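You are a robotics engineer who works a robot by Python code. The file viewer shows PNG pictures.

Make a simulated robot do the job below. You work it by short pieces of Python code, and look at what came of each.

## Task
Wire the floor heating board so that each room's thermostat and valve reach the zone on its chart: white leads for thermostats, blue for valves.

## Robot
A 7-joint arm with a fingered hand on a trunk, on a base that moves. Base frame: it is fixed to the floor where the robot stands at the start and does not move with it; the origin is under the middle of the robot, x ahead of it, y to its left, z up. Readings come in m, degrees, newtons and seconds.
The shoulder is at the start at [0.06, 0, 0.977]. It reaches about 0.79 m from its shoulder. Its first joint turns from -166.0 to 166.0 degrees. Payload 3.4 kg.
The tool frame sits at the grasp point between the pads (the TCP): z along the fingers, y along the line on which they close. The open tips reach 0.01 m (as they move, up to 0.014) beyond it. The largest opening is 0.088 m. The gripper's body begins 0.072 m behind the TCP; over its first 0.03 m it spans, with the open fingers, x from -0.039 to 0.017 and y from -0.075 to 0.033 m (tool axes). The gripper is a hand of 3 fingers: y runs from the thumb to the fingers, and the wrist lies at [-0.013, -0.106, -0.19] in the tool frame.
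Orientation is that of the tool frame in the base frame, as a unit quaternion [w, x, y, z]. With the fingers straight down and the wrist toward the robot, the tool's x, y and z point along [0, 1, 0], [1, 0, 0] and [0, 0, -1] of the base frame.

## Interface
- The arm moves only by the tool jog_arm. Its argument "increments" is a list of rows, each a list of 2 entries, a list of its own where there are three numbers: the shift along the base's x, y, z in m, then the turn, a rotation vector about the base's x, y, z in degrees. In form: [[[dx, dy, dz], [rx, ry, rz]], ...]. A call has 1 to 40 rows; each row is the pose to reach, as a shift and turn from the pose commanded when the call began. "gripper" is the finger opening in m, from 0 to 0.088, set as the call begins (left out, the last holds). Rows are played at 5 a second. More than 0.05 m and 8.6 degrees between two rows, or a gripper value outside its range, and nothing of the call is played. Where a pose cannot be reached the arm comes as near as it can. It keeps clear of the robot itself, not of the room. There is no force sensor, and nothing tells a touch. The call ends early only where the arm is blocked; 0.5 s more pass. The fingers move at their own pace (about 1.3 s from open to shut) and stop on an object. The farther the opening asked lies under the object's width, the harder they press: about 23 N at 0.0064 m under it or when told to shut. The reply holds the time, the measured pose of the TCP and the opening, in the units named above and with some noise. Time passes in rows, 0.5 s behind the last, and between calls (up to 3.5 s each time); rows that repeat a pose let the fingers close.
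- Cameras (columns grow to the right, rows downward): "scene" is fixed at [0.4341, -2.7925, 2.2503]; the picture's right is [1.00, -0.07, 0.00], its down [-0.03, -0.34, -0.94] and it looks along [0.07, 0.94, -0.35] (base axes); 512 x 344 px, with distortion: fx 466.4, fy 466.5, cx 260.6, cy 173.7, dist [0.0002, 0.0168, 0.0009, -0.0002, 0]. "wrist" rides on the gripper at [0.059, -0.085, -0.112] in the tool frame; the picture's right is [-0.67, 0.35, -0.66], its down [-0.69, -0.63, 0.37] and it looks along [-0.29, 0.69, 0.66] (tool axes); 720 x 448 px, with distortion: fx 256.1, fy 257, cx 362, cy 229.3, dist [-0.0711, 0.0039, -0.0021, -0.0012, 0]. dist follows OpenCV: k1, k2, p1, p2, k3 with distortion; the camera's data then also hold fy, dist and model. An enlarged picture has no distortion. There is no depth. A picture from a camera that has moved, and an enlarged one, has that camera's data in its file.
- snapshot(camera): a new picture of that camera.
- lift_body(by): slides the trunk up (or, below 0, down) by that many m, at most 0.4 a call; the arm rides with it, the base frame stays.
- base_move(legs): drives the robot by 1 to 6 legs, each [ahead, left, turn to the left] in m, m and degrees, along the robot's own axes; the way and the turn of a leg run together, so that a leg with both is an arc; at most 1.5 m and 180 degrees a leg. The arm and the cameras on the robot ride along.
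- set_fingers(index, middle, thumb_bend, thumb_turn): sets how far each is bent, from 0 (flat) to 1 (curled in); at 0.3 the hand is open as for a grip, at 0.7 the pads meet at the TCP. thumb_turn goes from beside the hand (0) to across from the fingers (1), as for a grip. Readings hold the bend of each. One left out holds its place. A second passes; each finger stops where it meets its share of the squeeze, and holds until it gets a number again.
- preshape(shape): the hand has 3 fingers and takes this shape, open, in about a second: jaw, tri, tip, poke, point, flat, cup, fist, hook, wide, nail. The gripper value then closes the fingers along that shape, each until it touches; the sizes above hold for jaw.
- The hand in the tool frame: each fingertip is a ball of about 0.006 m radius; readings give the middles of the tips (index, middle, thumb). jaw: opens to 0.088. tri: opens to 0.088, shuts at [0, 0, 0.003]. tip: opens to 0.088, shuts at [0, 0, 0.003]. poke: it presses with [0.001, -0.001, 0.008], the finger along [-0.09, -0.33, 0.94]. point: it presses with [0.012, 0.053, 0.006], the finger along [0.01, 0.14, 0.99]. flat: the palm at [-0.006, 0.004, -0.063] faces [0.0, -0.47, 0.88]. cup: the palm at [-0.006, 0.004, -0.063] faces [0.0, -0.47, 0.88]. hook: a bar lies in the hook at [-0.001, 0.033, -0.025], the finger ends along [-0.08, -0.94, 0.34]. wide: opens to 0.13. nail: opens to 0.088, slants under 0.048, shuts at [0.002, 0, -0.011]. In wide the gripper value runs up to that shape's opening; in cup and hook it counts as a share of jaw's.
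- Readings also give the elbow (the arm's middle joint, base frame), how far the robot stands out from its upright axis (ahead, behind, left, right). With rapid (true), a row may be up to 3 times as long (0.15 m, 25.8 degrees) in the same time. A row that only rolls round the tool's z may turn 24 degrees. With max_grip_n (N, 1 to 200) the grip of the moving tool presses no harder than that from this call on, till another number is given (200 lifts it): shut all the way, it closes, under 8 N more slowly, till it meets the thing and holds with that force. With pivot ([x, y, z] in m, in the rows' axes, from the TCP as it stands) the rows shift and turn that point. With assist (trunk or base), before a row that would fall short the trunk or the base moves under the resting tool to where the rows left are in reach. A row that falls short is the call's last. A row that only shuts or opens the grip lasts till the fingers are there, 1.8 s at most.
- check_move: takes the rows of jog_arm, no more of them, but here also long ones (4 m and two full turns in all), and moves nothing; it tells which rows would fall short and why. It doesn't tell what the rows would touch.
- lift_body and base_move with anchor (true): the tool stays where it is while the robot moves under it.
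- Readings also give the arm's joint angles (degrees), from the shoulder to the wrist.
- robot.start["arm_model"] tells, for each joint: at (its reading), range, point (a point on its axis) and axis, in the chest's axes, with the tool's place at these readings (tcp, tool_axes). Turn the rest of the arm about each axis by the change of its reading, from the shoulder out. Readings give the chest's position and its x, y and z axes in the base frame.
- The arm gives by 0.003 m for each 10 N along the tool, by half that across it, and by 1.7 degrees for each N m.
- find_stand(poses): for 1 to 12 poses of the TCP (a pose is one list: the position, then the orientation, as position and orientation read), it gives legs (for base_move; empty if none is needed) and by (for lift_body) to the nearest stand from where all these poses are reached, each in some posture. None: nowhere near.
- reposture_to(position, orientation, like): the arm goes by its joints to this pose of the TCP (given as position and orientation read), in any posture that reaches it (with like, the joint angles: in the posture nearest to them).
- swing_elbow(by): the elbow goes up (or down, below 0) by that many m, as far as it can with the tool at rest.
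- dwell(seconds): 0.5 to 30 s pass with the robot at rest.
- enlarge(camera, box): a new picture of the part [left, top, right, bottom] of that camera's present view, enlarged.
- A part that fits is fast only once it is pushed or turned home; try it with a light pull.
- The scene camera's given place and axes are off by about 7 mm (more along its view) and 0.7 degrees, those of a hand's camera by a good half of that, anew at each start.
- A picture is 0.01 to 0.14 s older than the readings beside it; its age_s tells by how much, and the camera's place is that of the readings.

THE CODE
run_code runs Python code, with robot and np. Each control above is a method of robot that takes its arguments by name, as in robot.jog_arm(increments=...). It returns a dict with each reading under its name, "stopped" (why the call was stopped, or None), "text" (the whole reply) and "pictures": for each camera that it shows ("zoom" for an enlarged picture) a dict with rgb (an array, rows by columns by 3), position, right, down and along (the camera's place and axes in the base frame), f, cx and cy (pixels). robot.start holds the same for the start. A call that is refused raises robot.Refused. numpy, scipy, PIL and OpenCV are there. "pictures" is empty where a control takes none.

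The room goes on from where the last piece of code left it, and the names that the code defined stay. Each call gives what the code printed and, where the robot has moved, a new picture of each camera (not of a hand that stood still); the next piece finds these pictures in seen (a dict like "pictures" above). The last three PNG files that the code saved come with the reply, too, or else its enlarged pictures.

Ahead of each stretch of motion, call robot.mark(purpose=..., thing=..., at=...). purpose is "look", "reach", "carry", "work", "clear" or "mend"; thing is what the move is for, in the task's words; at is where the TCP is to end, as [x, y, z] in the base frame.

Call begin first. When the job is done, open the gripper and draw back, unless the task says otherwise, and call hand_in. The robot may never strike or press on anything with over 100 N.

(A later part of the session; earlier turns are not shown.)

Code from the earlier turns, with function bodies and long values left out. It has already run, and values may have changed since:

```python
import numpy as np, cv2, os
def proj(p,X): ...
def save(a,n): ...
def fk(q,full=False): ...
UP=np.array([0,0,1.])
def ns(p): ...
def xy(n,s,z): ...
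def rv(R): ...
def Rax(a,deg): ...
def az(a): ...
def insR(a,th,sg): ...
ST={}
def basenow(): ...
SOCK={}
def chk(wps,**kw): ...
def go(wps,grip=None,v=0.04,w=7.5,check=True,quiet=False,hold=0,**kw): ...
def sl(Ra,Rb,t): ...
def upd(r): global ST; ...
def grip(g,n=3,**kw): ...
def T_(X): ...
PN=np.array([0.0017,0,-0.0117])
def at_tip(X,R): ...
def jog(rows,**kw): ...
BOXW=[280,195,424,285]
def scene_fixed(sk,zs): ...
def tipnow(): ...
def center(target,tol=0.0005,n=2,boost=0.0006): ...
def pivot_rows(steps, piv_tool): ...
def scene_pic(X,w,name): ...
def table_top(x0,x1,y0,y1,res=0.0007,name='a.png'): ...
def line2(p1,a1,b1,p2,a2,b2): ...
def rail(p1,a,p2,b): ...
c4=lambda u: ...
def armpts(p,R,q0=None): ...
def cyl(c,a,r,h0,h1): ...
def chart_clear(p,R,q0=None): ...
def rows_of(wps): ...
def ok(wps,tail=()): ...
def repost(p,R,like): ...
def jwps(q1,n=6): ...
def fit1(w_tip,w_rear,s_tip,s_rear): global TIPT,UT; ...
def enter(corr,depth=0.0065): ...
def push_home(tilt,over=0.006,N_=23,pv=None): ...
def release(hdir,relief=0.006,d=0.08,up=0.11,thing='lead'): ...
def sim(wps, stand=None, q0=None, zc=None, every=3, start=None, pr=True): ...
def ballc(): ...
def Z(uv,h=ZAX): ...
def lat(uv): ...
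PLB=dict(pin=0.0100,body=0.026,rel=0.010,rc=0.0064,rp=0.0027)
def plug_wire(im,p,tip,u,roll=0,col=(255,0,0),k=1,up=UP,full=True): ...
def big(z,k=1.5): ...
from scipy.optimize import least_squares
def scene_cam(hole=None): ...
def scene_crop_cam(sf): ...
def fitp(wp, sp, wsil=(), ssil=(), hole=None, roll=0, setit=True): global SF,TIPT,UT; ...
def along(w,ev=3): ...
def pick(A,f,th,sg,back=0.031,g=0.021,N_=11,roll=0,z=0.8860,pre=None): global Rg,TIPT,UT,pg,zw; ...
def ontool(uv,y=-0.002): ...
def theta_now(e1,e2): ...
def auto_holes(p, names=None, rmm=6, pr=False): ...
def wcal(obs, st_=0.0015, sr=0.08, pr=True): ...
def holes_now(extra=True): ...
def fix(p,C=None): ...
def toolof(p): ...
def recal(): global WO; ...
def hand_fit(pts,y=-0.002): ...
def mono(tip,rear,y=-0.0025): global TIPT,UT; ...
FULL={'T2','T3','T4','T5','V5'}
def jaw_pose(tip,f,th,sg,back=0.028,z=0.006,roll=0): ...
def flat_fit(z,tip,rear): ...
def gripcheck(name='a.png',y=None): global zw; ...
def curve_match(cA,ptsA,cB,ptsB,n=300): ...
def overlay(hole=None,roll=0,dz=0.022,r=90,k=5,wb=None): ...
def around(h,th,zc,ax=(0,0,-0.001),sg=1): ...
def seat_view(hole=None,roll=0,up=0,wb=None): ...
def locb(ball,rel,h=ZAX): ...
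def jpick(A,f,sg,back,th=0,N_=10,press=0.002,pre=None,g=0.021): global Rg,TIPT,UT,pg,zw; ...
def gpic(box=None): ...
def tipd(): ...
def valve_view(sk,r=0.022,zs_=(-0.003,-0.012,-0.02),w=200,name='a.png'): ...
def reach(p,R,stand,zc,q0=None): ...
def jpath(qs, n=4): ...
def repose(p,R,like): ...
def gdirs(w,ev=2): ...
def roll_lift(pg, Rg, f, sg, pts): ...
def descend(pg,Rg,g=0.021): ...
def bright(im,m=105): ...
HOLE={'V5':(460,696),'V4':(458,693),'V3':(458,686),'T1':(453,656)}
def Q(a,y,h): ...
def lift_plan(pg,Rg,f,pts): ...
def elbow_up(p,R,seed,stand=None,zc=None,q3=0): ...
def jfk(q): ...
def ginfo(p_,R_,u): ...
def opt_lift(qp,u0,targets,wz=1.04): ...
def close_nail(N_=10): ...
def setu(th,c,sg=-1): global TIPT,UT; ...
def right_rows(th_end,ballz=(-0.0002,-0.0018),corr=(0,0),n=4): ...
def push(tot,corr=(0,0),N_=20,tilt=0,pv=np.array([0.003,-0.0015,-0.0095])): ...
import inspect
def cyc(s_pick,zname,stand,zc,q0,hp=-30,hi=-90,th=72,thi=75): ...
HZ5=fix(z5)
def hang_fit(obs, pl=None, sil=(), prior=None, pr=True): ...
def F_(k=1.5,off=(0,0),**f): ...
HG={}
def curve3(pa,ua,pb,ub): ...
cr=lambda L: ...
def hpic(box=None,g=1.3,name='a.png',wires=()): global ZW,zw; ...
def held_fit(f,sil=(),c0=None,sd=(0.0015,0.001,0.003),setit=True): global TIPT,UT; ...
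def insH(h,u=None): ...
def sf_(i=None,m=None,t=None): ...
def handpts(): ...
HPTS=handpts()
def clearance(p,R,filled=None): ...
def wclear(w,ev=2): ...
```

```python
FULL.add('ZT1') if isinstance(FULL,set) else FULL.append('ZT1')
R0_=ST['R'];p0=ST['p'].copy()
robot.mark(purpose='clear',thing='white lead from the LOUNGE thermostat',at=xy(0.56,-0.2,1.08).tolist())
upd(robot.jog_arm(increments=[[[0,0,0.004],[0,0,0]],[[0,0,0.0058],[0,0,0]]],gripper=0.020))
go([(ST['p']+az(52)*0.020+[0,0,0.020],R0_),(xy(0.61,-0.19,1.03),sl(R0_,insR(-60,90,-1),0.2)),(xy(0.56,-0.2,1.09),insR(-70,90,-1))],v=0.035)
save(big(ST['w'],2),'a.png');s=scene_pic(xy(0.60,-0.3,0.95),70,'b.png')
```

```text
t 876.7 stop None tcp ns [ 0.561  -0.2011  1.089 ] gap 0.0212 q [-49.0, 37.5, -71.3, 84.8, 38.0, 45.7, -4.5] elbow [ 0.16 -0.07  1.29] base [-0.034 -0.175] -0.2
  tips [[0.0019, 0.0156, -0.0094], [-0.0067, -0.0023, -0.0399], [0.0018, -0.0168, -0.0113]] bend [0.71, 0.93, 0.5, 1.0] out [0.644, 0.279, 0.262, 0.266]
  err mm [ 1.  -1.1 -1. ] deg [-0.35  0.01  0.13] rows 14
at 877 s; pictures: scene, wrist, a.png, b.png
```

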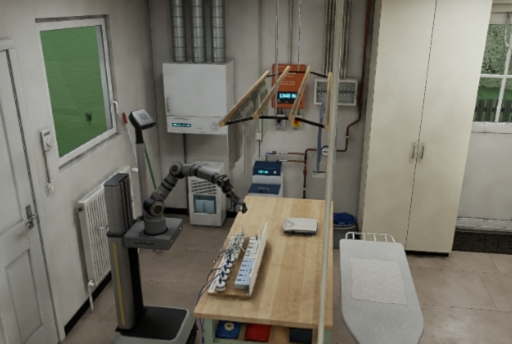

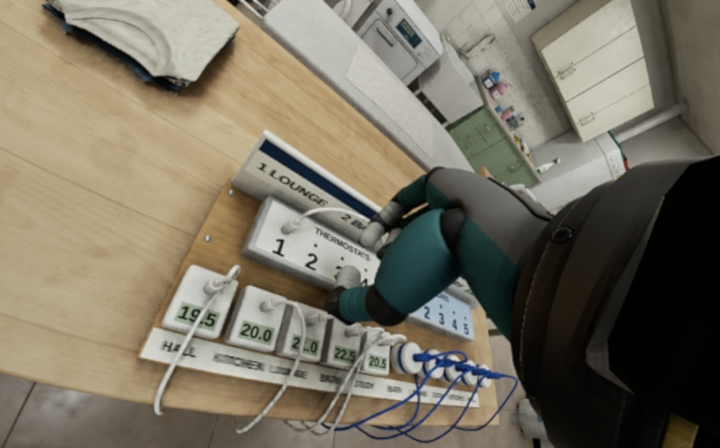

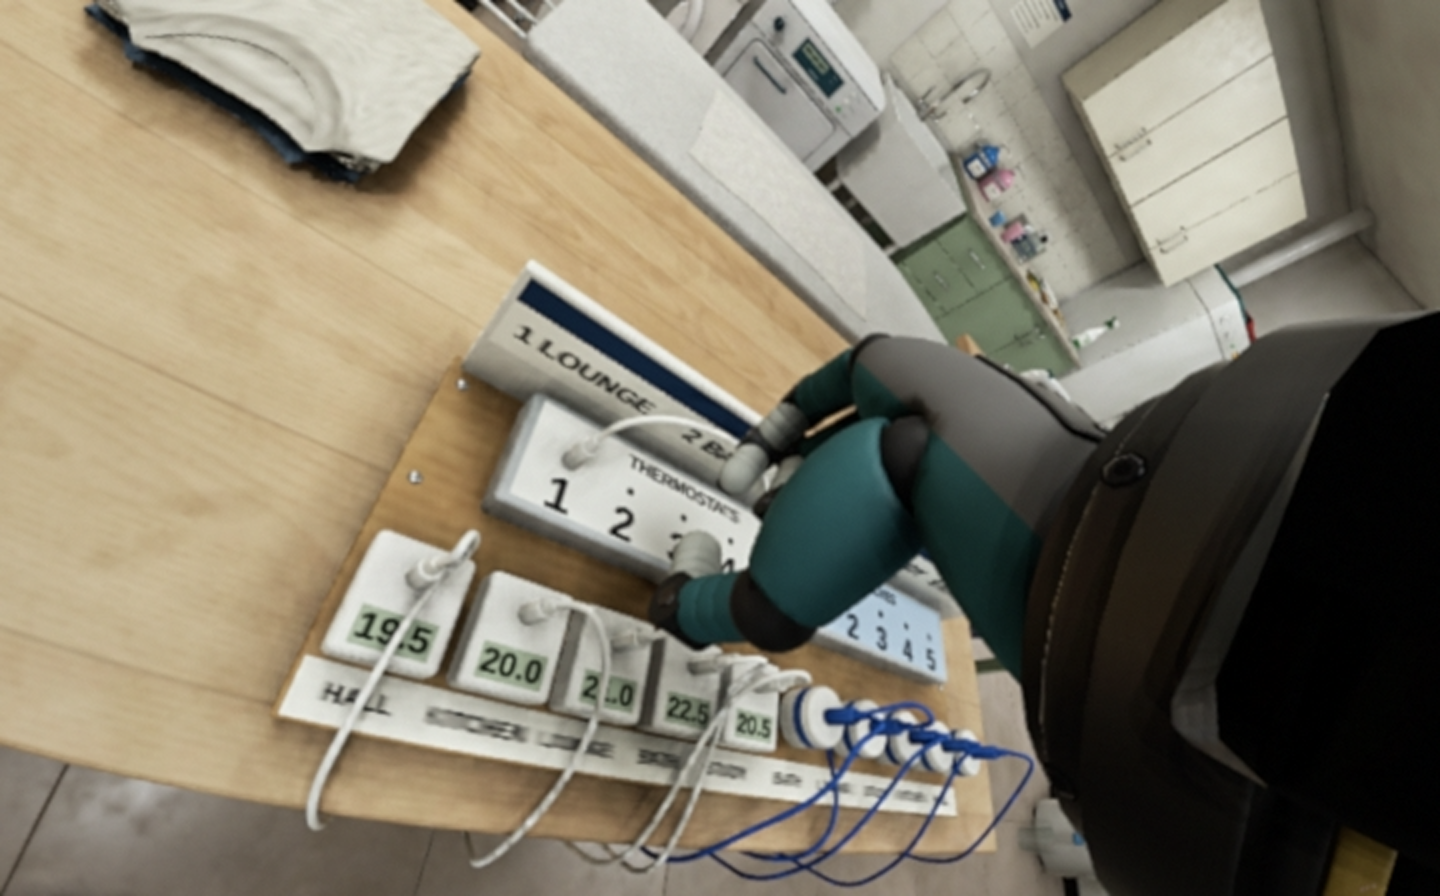

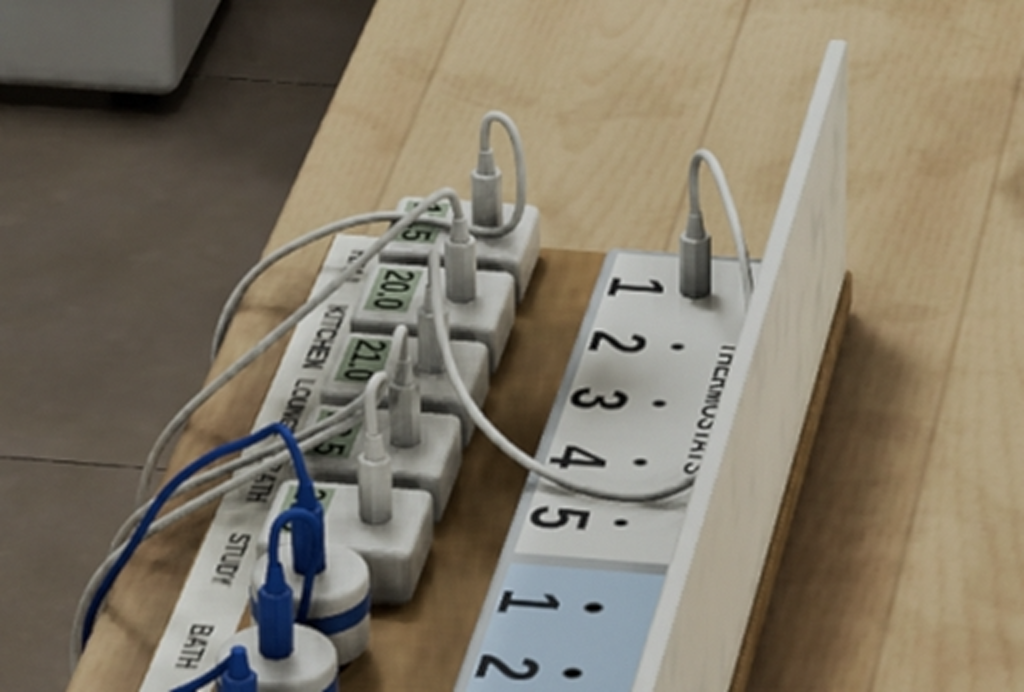

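```python
sk=SOCK['ZT2']
for h in(-70,-50,-30,-10):
    for th in(45,55,65):
        R_=insR(h,th,-1);p_=sk+[0,0,0.012]-R_@PN;print(h,th,clearance(p_,R_))
C,u=HG['T4'];Rg=insR(-30,58,-1);pg=C-u*0.002-Rg@PN;pre=pg+az(-20)*0.035+[0,0,0.012]
w=[(xy(0.42,-0.29,1.04),insR(-45,70,-1)),(xy(0.39,-0.36,0.88),insR(-32,60,-1)),(pre+xy(-0.02,0,0.05),Rg),(pre,Rg)]
sim(w);chk(w)
```

```text
-70 45 {'ring': ('T4', 6), 'drum': ('T4', 50), 'cam': ('T3', 77), 'body': ('T3', 9), 'fing': ('floor', 1), 'brk': ('T3', 72)}
-70 55 {'ring': ('T4', 21), 'drum': ('T4', 67), 'cam': ('T2', 81), 'body': ('T3', 15), 'fing': ('chart', 1), 'brk': ('T3', 80)}
-70 65 {'ring': ('T3', 29), 'drum': ('T3', 85), 'cam': ('T2', 80), 'body': ('chart', 17), 'fing': ('chart', 0), 'brk': ('T3', 89)}
-50 45 {'ring': ('T3', 2), 'drum': ('T3', 63), 'cam': ('T2', 75), 'body': ('T3', -2), 'fing': ('floor', 1), 'brk': ('T3', 67)}
-50 55 {'ring': ('T3', 12), 'drum': ('T3', 73), 'cam': ('T2', 80), 'body': ('T3', 5), 'fing': ('floor', 5), 'brk': ('T3', 80)}
-50 65 {'ring': ('T3', 25), 'drum': ('T3', 85), 'cam': ('T2', 86), 'body': ('T3', 17), 'fing': ('chart', 9), 'brk': ('T2', 92)}
-30 45 {'ring': ('T3', 10), 'drum': ('T2', 65), 'cam': ('T1', 80), 'body': ('T3', 6), 'fing': ('floor', 1), 'brk': ('T2', 71)}
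-30 55 {'ring': ('T2', 19), 'drum': ('T2', 73), 'cam': ('T1', 85), 'body': ('T2', 7), 'fing': ('floor', 5), 'brk': ('T2', 81)}
-30 65 {'ring': ('T2', 28), 'drum': ('T2', 82), 'cam': ('chart', 90), 'body': ('T2', 15), 'fing': ('floor', 9), 'brk': ('T2', 92)}
-10 45 {'ring': ('T2', -2), 'drum': ('T1', 56), 'cam': ('T1', 83), 'body': ('T2', 2), 'fing': ('floor', 1), 'brk': ('T2', 69)}
-10 55 {'ring': ('T2', 12), 'drum': ('T1', 66), 'cam': ('chart', 79), 'body': ('T2', 14), 'fing': ('ZT1', 0), 'brk': ('T2', 84)}
-10 65 {'ring': ('T2', 27), 'drum': ('T1', 79), 'cam': ('chart', 64), 'body': ('T2', 25), 'fing': ('ZT1', -2), 'brk': ('ZT1', 85)}
0 [-52.  35. -73.  89.  37.  44.  -4.] err 0.000 elb [ 0.15 -0.07  1.3 ] wr [ 0.44 -0.18  1.28]
3 [ -80.   21. -101.  117.   35.   29.   -1.] err 0.000 elb [ 0.07 -0.1   1.34] wr [ 0.34 -0.24  1.25]
6 [-103.    7. -130.  136.   56.    9.  -21.] err 0.000 elb [ 0.05 -0.16  1.35] wr [ 0.27 -0.29  1.17]
9 [-118.  -20. -147.  140.  164.   23. -146.] err 0.056 elb [ 0.1  -0.27  1.33] wr [ 0.25 -0.3   1.06]
12 [-113.  -53. -147.  129.  164.   41. -165.] err 0.074 elb [ 0.13 -0.38  1.22] wr [ 0.26 -0.32  0.95]
15 [-111.  -83. -147.  106.  164.   43. -172.] err 0.064 elb [ 0.14 -0.41  1.1 ] wr [ 0.29 -0.33  0.83]
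17 [-115.  -84. -147.   98.  164.   42. -172.] err 0.101 elb [ 0.15 -0.4   1.09] wr [ 0.32 -0.35  0.83]
18 would fall short: row 16, 17, 18 (row 16: joint 2, 3 at its end (1 is at the shoulder); short by 0.012 m and 0.0 degrees; another posture of the arm reaches the last pose; with assist the robot looks for a place from which the rows are in reach)
fingertips at the last pose, as now bent (base frame): [[0.342, -0.477, 0.635], [0.314, -0.466, 0.656], [0.332, -0.446, 0.636]]
at 881 s; pictures: scene, wrist
```

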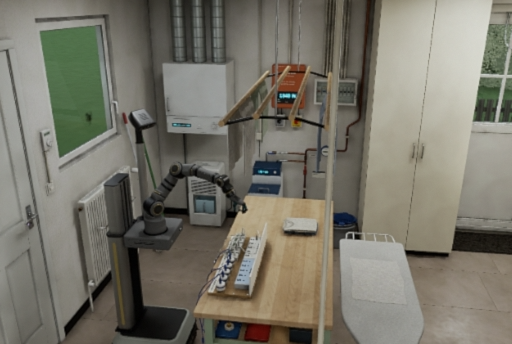

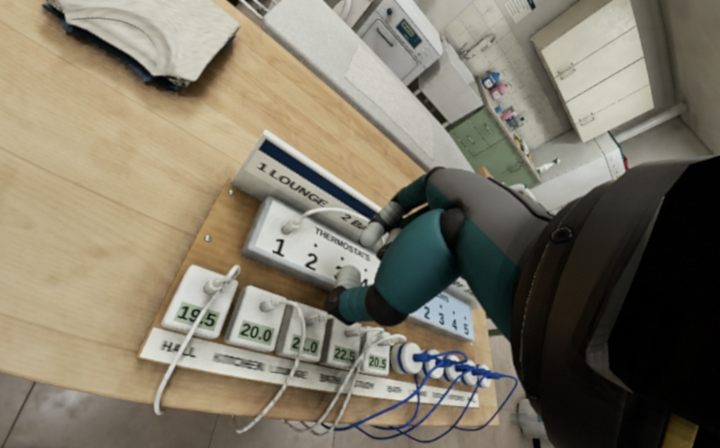

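```python
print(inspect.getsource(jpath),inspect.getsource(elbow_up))
b=basenow();zc=ST['chest position'][2]
p1,R1=xy(0.40,-0.33,1.02),insR(-35,62,-1)
r=reach(p1,R1,b,zc,[50,10,25,135,50,-15,-15]);print(r)
jpath([ST['joint angles'],r[0]],8)
w=[(xy(0.39,-0.36,0.88),insR(-32,60,-1)),(pre+xy(-0.02,0,0.05),Rg),(pre,Rg)]
sim(w,q0=r[0])
```

```text
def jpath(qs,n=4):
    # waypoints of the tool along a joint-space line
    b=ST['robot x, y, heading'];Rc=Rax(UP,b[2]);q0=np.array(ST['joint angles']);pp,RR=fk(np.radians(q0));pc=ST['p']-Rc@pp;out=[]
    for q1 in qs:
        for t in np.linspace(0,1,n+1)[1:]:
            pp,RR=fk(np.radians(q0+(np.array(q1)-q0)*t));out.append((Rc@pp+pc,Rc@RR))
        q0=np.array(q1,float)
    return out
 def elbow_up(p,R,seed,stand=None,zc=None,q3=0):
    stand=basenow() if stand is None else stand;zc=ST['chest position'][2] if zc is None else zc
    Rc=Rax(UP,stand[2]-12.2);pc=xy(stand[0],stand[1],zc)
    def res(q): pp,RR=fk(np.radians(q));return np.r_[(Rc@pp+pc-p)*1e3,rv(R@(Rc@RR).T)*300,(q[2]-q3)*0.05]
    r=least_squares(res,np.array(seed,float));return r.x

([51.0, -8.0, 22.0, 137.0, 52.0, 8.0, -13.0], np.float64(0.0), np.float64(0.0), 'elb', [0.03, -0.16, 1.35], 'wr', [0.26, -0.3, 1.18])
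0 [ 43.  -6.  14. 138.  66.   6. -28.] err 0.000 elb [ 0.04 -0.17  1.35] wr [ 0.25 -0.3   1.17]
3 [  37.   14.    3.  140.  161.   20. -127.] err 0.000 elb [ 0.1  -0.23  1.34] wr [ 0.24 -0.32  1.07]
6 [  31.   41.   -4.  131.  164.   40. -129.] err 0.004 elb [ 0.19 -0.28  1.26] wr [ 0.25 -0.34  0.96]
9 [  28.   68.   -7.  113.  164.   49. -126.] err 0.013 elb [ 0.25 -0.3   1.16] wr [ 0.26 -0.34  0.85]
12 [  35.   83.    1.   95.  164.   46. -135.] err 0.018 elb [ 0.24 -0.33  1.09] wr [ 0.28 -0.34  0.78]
at 881 s; pictures: none, as the robot has not moved
```

```python
def jshow(q1,n=8):
    for p_,R_ in jpath([q1],n):
        Q=ns(p_+np.vstack(list(HPTS.values())+[np.array([[0,0,0.0]])])@R_.T);m=Q[:,0]>0.42
        print(ns(p_).round(3),'lowest over table',(Q[m,2].min().round(3) if m.any() else None),'max n',Q[:,0].max().round(3))
for z_,n_ in[(0.97,0.37),(0.90,0.36)]:
    p1,R1=xy(n_,-0.35,z_),insR(-30,60,-1)
    r=reach(p1,R1,b,zc,[55,25,25,138,25,-25,0]);print(r);jshow(r[0])
    sim([(pre+xy(-0.02,0,0.05),Rg),(pre,Rg)],q0=r[0],every=4)
```

```text
([78.0, -3.0, 44.0, 145.0, -42.0, -11.0, 82.0], np.float64(0.0), np.float64(0.0), 'elb', [0.05, -0.18, 1.35], 'wr', [0.23, -0.31, 1.13])
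[ 0.532 -0.283  1.028] lowest over table 1.028 max n 0.578
[ 0.497 -0.334  0.985] lowest over table 0.985 max n 0.538
[ 0.465 -0.363  0.96 ] lowest over table 0.96 max n 0.501
[ 0.442 -0.376  0.952] lowest over table 0.952 max n 0.471
[ 0.424 -0.38   0.957] lowest over table 0.957 max n 0.448
[ 0.409 -0.377  0.966] lowest over table 0.989 max n 0.429
[ 0.392 -0.365  0.971] lowest over table None max n 0.409
[ 0.369 -0.347  0.964] lowest over table None max n 0.386
0 [ 80.   1.  46. 145. -25. -12.  63.] err 0.000 elb [ 0.06 -0.2   1.35] wr [ 0.23 -0.31  1.11]
4 [ 65.  43.  26. 134.  -2. -37.  21.] err 0.000 elb [ 0.12 -0.35  1.26] wr [ 0.24 -0.33  0.97]
8 [ 58.  79.  20. 105. -10. -44.  19.] err 0.000 elb [ 0.17 -0.39  1.11] wr [ 0.27 -0.34  0.81]
10 [ 56.  87.  20.  95. -10. -42.  19.] err 0.000 elb [ 0.18 -0.39  1.07] wr [ 0.28 -0.34  0.78]
([74.0, 16.0, 38.0, 147.0, -2.0, -25.0, 31.0], np.float64(0.0), np.float64(0.0), 'elb', [0.07, -0.26, 1.33], 'wr', [0.22, -0.31, 1.06])
[ 0.538 -0.28   1.017] lowest over table 1.017 max n 0.585
[ 0.502 -0.333  0.958] lowest over table 0.958 max n 0.546
[ 0.463 -0.362  0.914] lowest over table 0.914 max n 0.504
[ 0.43  -0.374  0.886] lowest over table 0.886 max n 0.466
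[ 0.405 -0.375  0.873] lowest over table 0.894 max n 0.436
[ 0.386 -0.37   0.874] lowest over table None max n 0.413
[ 0.372 -0.362  0.883] lowest over table None max n 0.393
[ 0.358 -0.351  0.898] lowest over table None max n 0.375
0 [ 73.  20.  36. 146.  -1. -27.  28.] err 0.000 elb [ 0.08 -0.28  1.33] wr [ 0.21 -0.31  1.05]
4 [ 65.  56.  24. 127.  -5. -43.  17.] err 0.000 elb [ 0.14 -0.38  1.21] wr [ 0.24 -0.34  0.92]
8 [ 58.  85.  21.  98. -10. -43.  17.] err 0.000 elb [ 0.18 -0.39  1.08] wr [ 0.28 -0.34  0.79]
9 [ 57.  87.  21.  95. -10. -42.  17.] err 0.000 elb [ 0.18 -0.39  1.07] wr [ 0.28 -0.34  0.78]
at 881 s; pictures: none, as the robot has not moved
```

```python
def ik_q5(p,R,seed,q5,stand=None,zc=None):
    stand=basenow() if stand is None else stand;zc=ST['chest position'][2] if zc is None else zc
    Rc=Rax(UP,stand[2]-12.2);pc=xy(stand[0],stand[1],zc)
    def res(q): pp,RR=fk(np.radians(q));return np.r_[(Rc@pp+pc-p)*1e3,rv(R@(Rc@RR).T)*300,(q[4]-q5)*0.05]
    return least_squares(res,np.array(seed,float)).x
p1,R1=xy(0.39,-0.35,1.03),insR(-32,60,-1)
q1=ik_q5(p1,R1,[60,0,30,137,10,8,10],10);print(q1.round());jshow(q1)
w=[(xy(0.39,-0.365,0.88),insR(-31,59,-1)),(pre+xy(-0.02,0,0.05),Rg),(pre,Rg)]
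sim(w,q0=q1,every=2)
```

```text
[  0. -10. -31. 137.  10.   6.  26.]
[ 0.543 -0.251  1.071] lowest over table 1.071 max n 0.588
[ 0.52  -0.289  1.054] lowest over table 1.054 max n 0.563
[ 0.496 -0.316  1.04 ] lowest over table 1.04 max n 0.535
[ 0.472 -0.334  1.029] lowest over table 1.029 max n 0.507
[ 0.449 -0.345  1.023] lowest over table 1.023 max n 0.48
[ 0.428 -0.351  1.022] lowest over table 1.022 max n 0.455
[ 0.409 -0.352  1.023] lowest over table 1.047 max n 0.431
[ 0.391 -0.351  1.028] lowest over table None max n 0.409
0 [ -9.  -9. -41. 138.  14.   3.  21.] err 0.000 elb [ 0.01 -0.2   1.35] wr [ 0.24 -0.32  1.18]
2 [ -77.  -14. -109.  140.   13.  -11.   17.] err 0.000 elb [ 0.04 -0.25  1.34] wr [ 0.24 -0.32  1.11]
4 [ -96.  -33. -132.  138.   12.  -27.    6.] err 0.000 elb [ 0.07 -0.33  1.3 ] wr [ 0.24 -0.33  1.04]
6 [-101.  -52. -141.  131.    5.  -37.    2.] err 0.000 elb [ 0.09 -0.39  1.23] wr [ 0.25 -0.34  0.96]
8 [-105.  -70. -147.  120.   -3.  -42.    1.] err 0.000 elb [ 0.11 -0.42  1.15] wr [ 0.25 -0.34  0.89]
10 [-107.  -84. -147.  105.   -8.  -42.   -1.] err 0.027 elb [ 0.12 -0.42  1.09] wr [ 0.28 -0.35  0.83]
12 [-114.  -84. -147.   97.  -10.  -42.    4.] err 0.090 elb [ 0.15 -0.41  1.09] wr [ 0.31 -0.36  0.83]
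at 881 s; pictures: none, as the robot has not moved
```

```python
for n_,z_,h_,seed in[(0.40,1.03,-12,[60,0,35,135,90,-15,-35]),(0.39,1.02,-25,[90,5,70,138,-60,-10,100]),(0.39,1.0,-20,[70,5,40,140,60,-12,-15])]:
    p1,R1=xy(n_,-0.35,z_),insR(h_,60,-1)
    q1=elbow_up(p1,R1,seed,q3=seed[2]);print(q1.round());jshow(q1,6)
    sim(w,q0=q1,every=3)
```

```text
[ 57.  -9.  35. 136. 126. -14. -64.]
[ 0.566 -0.233  1.049] lowest over table 1.049 max n 0.609
[ 0.563 -0.263  1.046] lowest over table 1.046 max n 0.596
[ 0.547 -0.294  1.058] lowest over table 1.058 max n 0.569
[ 0.515 -0.321  1.067] lowest over table 1.067 max n 0.527
[ 0.467 -0.339  1.059] lowest over table 1.059 max n 0.473
[ 0.401 -0.351  1.028] lowest over table None max n 0.405
0 [ 61.  -8.  38. 137. 116. -11. -56.] err 0.000 elb [ 0.04 -0.16  1.35] wr [ 0.27 -0.27  1.18]
3 [ 76.  17.  44. 141.  17. -21.  18.] err 0.000 elb [ 0.07 -0.27  1.33] wr [ 0.25 -0.31  1.08]
6 [ 73.  49.  34. 131.   1. -37.  10.] err 0.000 elb [ 0.11 -0.38  1.24] wr [ 0.25 -0.34  0.96]
9 [ 68.  75.  27. 113.  -7. -43.   9.] err 0.000 elb [ 0.14 -0.41  1.13] wr [ 0.26 -0.34  0.85]
12 [ 63.  90.  26.  95. -10. -41.   9.] err 0.000 elb [ 0.16 -0.4   1.06] wr [ 0.28 -0.34  0.78]
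[106. -29.  70. 139. -91. -24. 151.]
[ 0.528 -0.324  1.04 ] lowest over table 1.04 max n 0.566
[ 0.501 -0.392  1.049] lowest over table 1.049 max n 0.523
[ 0.483 -0.421  1.105] lowest over table 1.105 max n 0.49
[ 0.466 -0.408  1.157] lowest over table 1.157 max n 0.466
[ 0.447 -0.371  1.136] lowest over table 1.136 max n 0.45
[ 0.391 -0.351  1.018] lowest over table None max n 0.404
0 [108. -26.  73. 140. -85. -21. 143.] err 0.000 elb [ 0.09 -0.09  1.33] wr [ 0.25 -0.3   1.17]
3 [147. -38. 111. 140. -45. -39. 107.] err 0.000 elb [ 0.19 -0.11  1.29] wr [ 0.24 -0.32  1.07]
6 [162. -64. 131. 131. -23. -54. 101.] err 0.000 elb [ 0.27 -0.13  1.19] wr [ 0.25 -0.34  0.96]
9 [164. -84. 139. 113.  -8. -56. 102.] err 0.035 elb [ 0.28 -0.13  1.09] wr [ 0.27 -0.33  0.86]
12 [164. -84. 146. 100.  -2. -52.  96.] err 0.143 elb [ 0.28 -0.12  1.09] wr [ 0.34 -0.29  0.83]
[ 67.  -7.  40. 140.  81.  -3. -28.]
[ 0.547 -0.25   1.03 ] lowest over table 1.03 max n 0.592
[ 0.528 -0.277  1.008] lowest over table 1.008 max n 0.566
[ 0.508 -0.295  1.01 ] lowest over table 1.01 max n 0.537
[ 0.481 -0.311  1.019] lowest over table 1.019 max n 0.502
[ 0.444 -0.329  1.018] lowest over table 1.018 max n 0.458
[ 0.391 -0.351  0.998] lowest over table None max n 0.4
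0 [ 56.  -4.  29. 141.  48.  -6.   2.] err 0.000 elb [ 0.05 -0.18  1.35] wr [ 0.25 -0.29  1.15]
3 [ 59.  23.  24. 139.  -5. -25.  35.] err 0.000 elb [ 0.11 -0.28  1.32] wr [ 0.24 -0.33  1.04]
6 [ 55.  51.  17. 127.  -7. -41.  28.] err 0.000 elb [ 0.16 -0.35  1.23] wr [ 0.25 -0.34  0.93]
9 [ 52.  77.  14. 105. -10. -45.  27.] err 0.000 elb [ 0.19 -0.38  1.12] wr [ 0.27 -0.34  0.81]
11 [ 49.  85.  14.  95. -10. -43.  27.] err 0.000 elb [ 0.2  -0.37  1.08] wr [ 0.28 -0.34  0.78]
at 881 s; pictures: none, as the robot has not moved
```

```python
robot.mark(purpose='reach',thing='free plug of the white lead from the BATH thermostat',at=pg.tolist())
repose(xy(0.40,-0.35,1.03),insR(-12,60,-1),[57,-9,35,136,126,-14,-64])
sim(w,every=4)
go(w,grip=0.024)
save(big(ST['w'],2),'b.png');hpic([240,175,420,287],wires=[HG['T4']]);
```

```text
t 884.9 stop None tcp ns [ 0.4012 -0.3506  1.0297] gap 0.0212 q [52.6, -8.6, 30.6, 135.6, 124.1, -15.0, -62.7] elbow [ 0.04 -0.15  1.35] base [-0.034 -0.175] -0.2
  tips [[0.0019, 0.0156, -0.0094], [-0.0067, -0.0023, -0.0399], [0.0018, -0.0168, -0.0113]] bend [0.71, 0.93, 0.5, 1.0] out [0.443, 0.279, 0.262, 0.266]
0 [ 56.  -7.  33. 137. 115. -12. -55.] err 0.000 elb [ 0.04 -0.16  1.35] wr [ 0.27 -0.27  1.18]
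4 [ 73.  28.  38. 138.   3. -26.  21.] err 0.000 elb [ 0.09 -0.31  1.31] wr [ 0.24 -0.33  1.04]
8 [ 65.  65.  26. 120.  -6. -43.  14.] err 0.000 elb [ 0.14 -0.4   1.17] wr [ 0.25 -0.34  0.89]
12 [ 59.  88.  23.  95. -10. -42.  14.] err 0.000 elb [ 0.17 -0.39  1.07] wr [ 0.28 -0.34  0.78]
t 888.7 stop None tcp ns [ 0.4305 -0.3808  0.6244] gap 0.0241 q [57.5, 87.4, 21.0, 95.6, -10.2, -42.3, 16.7] elbow [ 0.18 -0.39  1.07] base [-0.034 -0.175] -0.2
  tips [[0.0022, 0.0184, -0.0107], [-0.0067, -0.0023, -0.0399], [0.0017, -0.0178, -0.0105]] bend [0.7, 0.93, 0.5, 1.0] out [0.483, 0.279, 0.262, 0.285]
  err mm [-0.5 -0.4 -0.2] deg [ 0.05 -0.1   0.08] rows 13
at 889 s; pictures: scene, wrist, b.png, a.png
```

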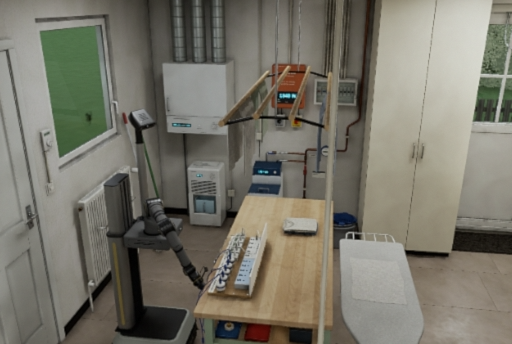

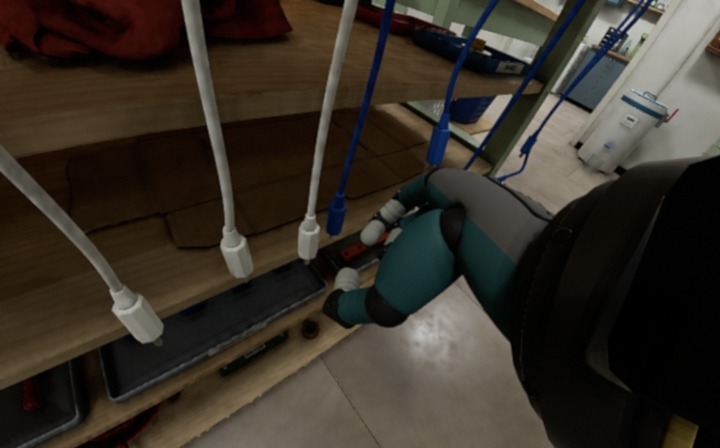

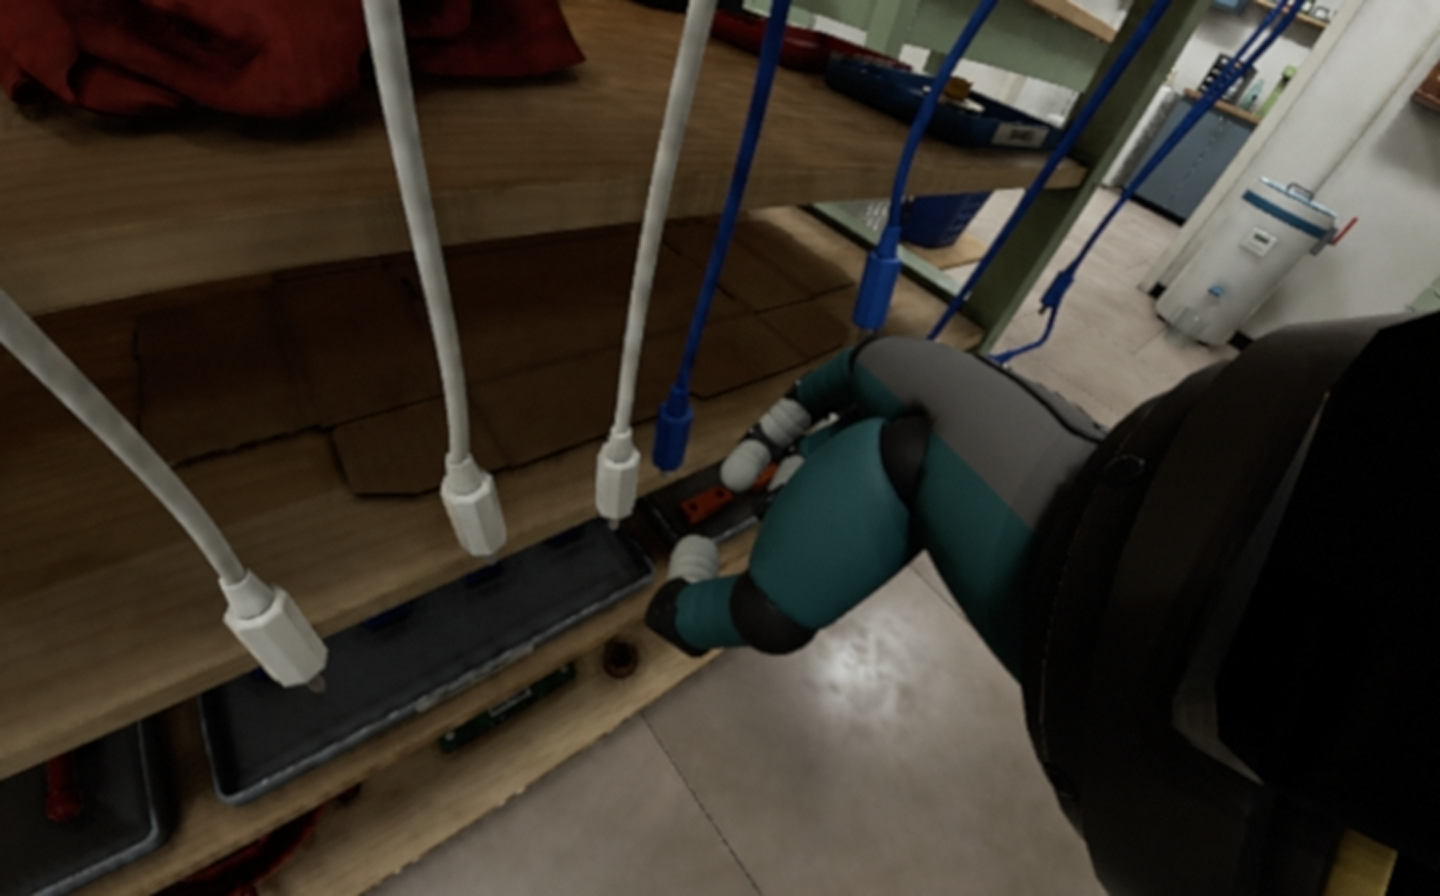

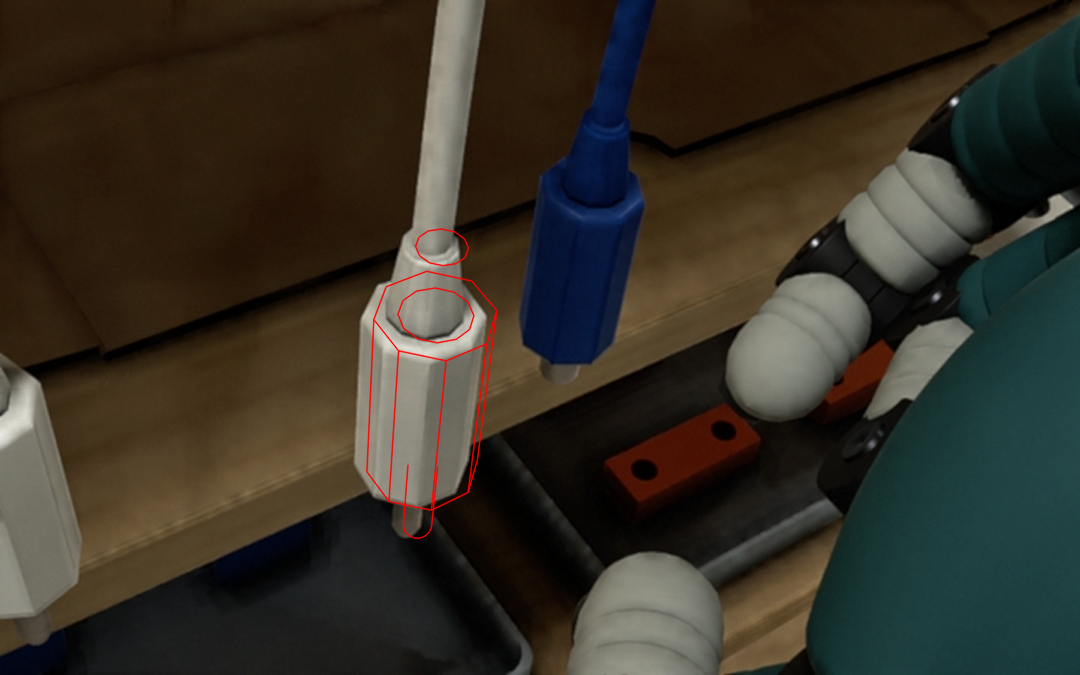

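```python
C,u=hang_fit([(ZW,F_(rel=(433,245),rear=(424,312),front=(413,474),ball=(407,524)),0.0002)],prior=(HG['T4'][0],np.array([0.003,0.003,0.001])))
HW6=fix(ST['w']);ZV1=ZW
Cb,ub=hang_fit([(ZW,F_(rel=(606,116),rear=(595,185),ball=(559,366)),0.0003),(HZ5,F_(rel=(972,88),rear=(958,124),ball=(918,230)),0.0004)],pl=PLB);HG['V1']=(Cb,ub)
def pinch_px():
    t=np.array(ST['fingertips']);return [((proj(ZW,ST['p']+ST['R']@v)[0]+0.5)*1.5).round().tolist() for v in(t[0],t[2])]
print(pinch_px())
PNH=np.array([0.002,-0.001,-0.0113])
pg=C-u*0.002-Rg@PNH
go([(pg+az(-30)*0.012+[0,0,0.003],Rg),(pg,Rg)],v=0.012)
hpic([290,205,410,280],g=1.5,wires=[(C,u)]);print(T_(C),pinch_px())
```

```text
C [ 0.46   -0.3696  0.6217] u [-0.01  0.01 -1.  ] sd [0.7 0.5 1. ] [0.01 0.01 0.01] cost 10.0
C [ 0.4681 -0.3973  0.623 ] u [ 0.02 -0.02 -1.  ] sd [1.2 1.1 1.7] [0.01 0.01 0.01] cost 6.8
[[776.0, 364.0], [649.0, 624.0]]
t 894.4 stop None tcp ns [ 0.464  -0.368   0.6142] gap 0.0241 q [51.8, 90.8, 22.3, 88.2, -5.0, -40.0, 15.1] elbow [ 0.19 -0.37  1.06] base [-0.034 -0.175] -0.2
  tips [[0.0022, 0.0184, -0.0107], [-0.0067, -0.0023, -0.0399], [0.0017, -0.0178, -0.0105]] bend [0.7, 0.93, 0.5, 1.0] out [0.517, 0.279, 0.262, 0.268]
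  err mm [-0.2  0.4  1.1] deg [-0.01 -0.05  0.03] rows 6
[ 0.3 -0.6 -8.7] [[712.0, 276.0], [519.0, 670.0]]
at 894 s; pictures: scene, wrist, a.png
```

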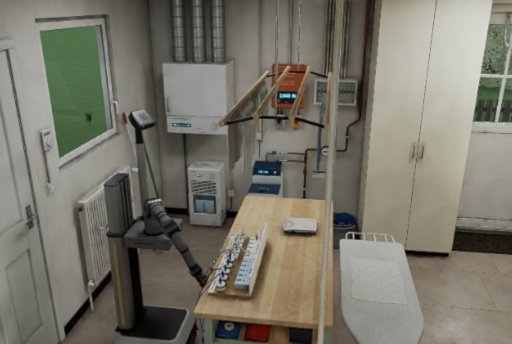

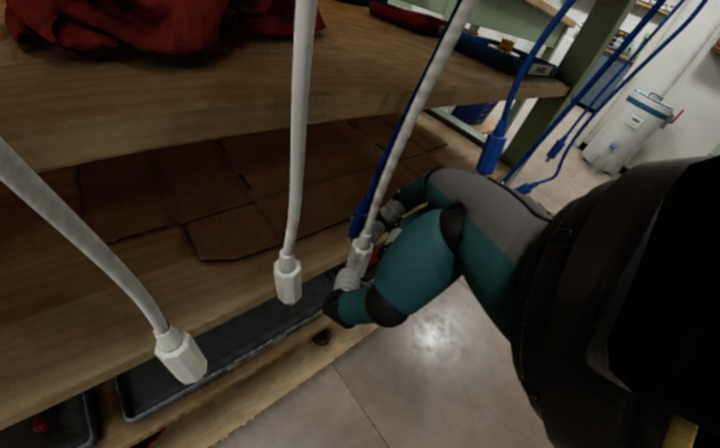

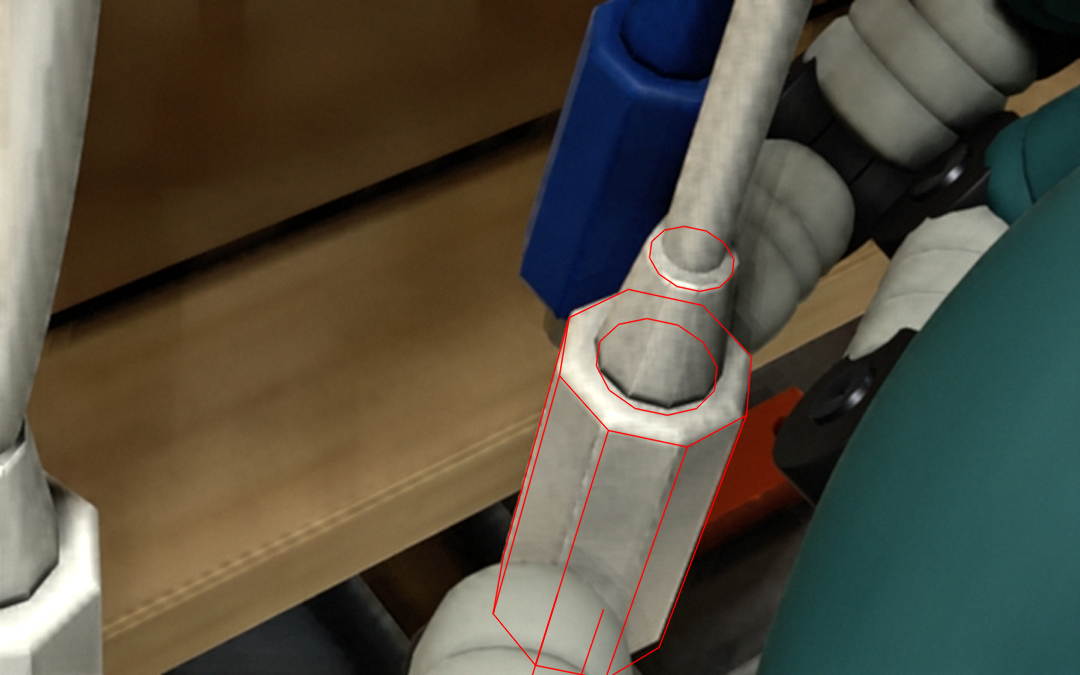

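```python
grip(0.0,1,max_grip_n=10);print(tipd())
UT=ST['R'].T@u;TIPT=ST['R'].T@(C+u*0.0265-ST['p'])
hpic([290,205,410,280],g=1.5,wires=[(C,u)]);
```

```text
t 897.7 stop None tcp ns [ 0.4639 -0.3679  0.6142] gap 0.0081 q [51.9, 90.8, 22.3, 88.2, -5.0, -40.1, 15.1] elbow [ 0.19 -0.37  1.06] base [-0.034 -0.175] -0.2
  tips [[0.0032, 0.0085, -0.0097], [-0.0072, -0.0018, -0.0451], [0.0017, -0.0129, -0.0122]] bend [0.74, 0.97, 0.5, 1.0] out [0.514, 0.279, 0.262, 0.268]
21.400000000000002
at 898 s; pictures: scene, wrist, a.png
```

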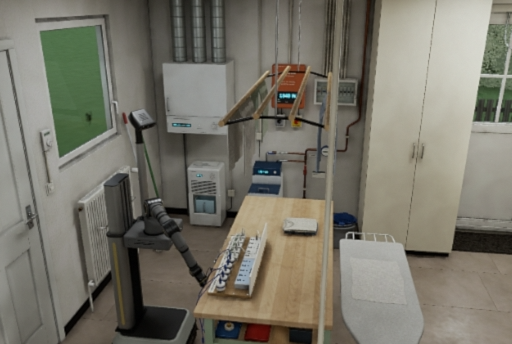

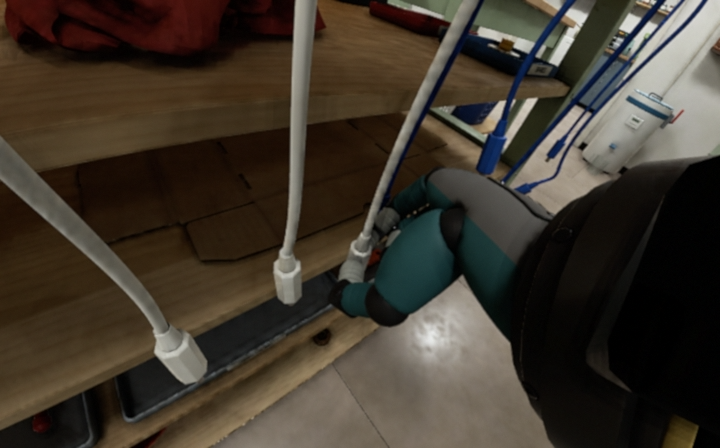

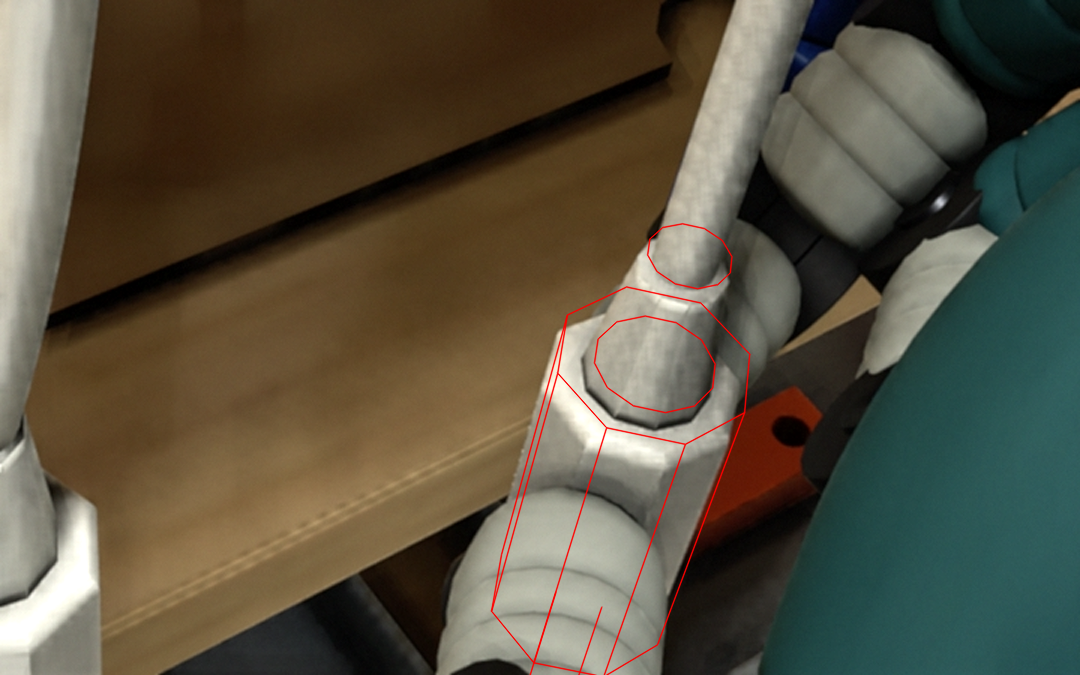

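```python
TIPT=TIPT+np.array([0,-0.0012,0])
robot.mark(purpose='carry',thing='white lead from the BATH thermostat to thermostat zone 2',at=(sk+[0,0,0.008]).tolist())
w=[(xy(0.415,-0.378,0.67),Rg),(xy(0.395,-0.37,0.88),insR(-30,60,-1)),(xy(0.44,-0.33,1.07),insR(-38,60,-1)),(xy(0.53,-0.275,1.16),insR(-48,58,-1))]
q=sim(w,every=3);Ri=insH(-50);ph=at_tip(sk+[0,0,0.012],Ri)
sim([(xy(0.62,-0.235,1.13),Ri),(xy(0.65,-0.24,1.04),Ri),(ph,Ri)],q0=q,every=3)
assert abs(q[4])<120
go(w,v=0.035);print(tipd())
hpic([290,205,410,280],g=1.2,wires=[(tipnow()-ST['R']@UT*0.0265,ST['R']@UT)]);s=scene_pic(xy(0.53,-0.3,1.03),100,'b.png')
```

```text
0 [ 54.  89.  22.  92.  -6. -41.  15.] err 0.000 elb [ 0.19 -0.38  1.06] wr [ 0.3  -0.33  0.78]
3 [ 62.  68.  23. 116.  -6. -43.  16.] err 0.000 elb [ 0.16 -0.39  1.16] wr [ 0.26 -0.34  0.87]
6 [ 66.  40.  29. 133.   2. -33.  18.] err 0.000 elb [ 0.12 -0.34  1.27] wr [ 0.25 -0.34  0.99]
9 [ 80.  13.  48. 137.  -3. -11.  33.] err 0.000 elb [ 0.06 -0.25  1.34] wr [ 0.25 -0.33  1.1 ]
12 [140.  11. 116. 127. -16.  12.  49.] err 0.000 elb [ 0.02 -0.22  1.35] wr [ 0.29 -0.31  1.21]
15 [106.   6.  89. 106.   2.  27.  35.] err 0.000 elb [ 0.05 -0.21  1.35] wr [ 0.35 -0.3   1.29]
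17 [ 80.  12.  70.  97. -10.  32.  43.] err 0.000 elb [ 0.07 -0.24  1.34] wr [ 0.38 -0.29  1.31]
0 [ 74.  14.  66.  95. -14.  32.  47.] err 0.000 elb [ 0.08 -0.24  1.34] wr [ 0.39 -0.28  1.31]
3 [ 44.  31.  49.  79. -36.  33.  63.] err 0.000 elb [ 0.15 -0.26  1.3 ] wr [ 0.47 -0.25  1.28]
6 [ 35.  41.  38.  78. -46.  22.  71.] err 0.000 elb [ 0.2  -0.27  1.27] wr [ 0.5  -0.26  1.18]
9 [ 30.  49.  30.  77. -51.  14.  76.] err 0.000 elb [ 0.22 -0.27  1.24] wr [ 0.51 -0.27  1.11]
t 902.5 stop None tcp ns [ 0.5309 -0.2753  1.1591] gap 0.0074 q [79.4, 11.9, 69.3, 97.6, -10.2, 31.3, 44.1] elbow [ 0.07 -0.23  1.34] base [-0.034 -0.175] -0.2
  tips [[0.0037, 0.0082, -0.0112], [-0.0072, -0.002, -0.0501], [0.0014, -0.0127, -0.0118]] bend [0.74, 1.0, 0.5, 1.0] out [0.593, 0.279, 0.262, 0.266]
  err mm [ 0.9 -0.3 -0.9] deg [-0.18  0.28 -0.36] rows 20
20.900000000000002
at 903 s; pictures: scene, wrist, a.png, b.png
```

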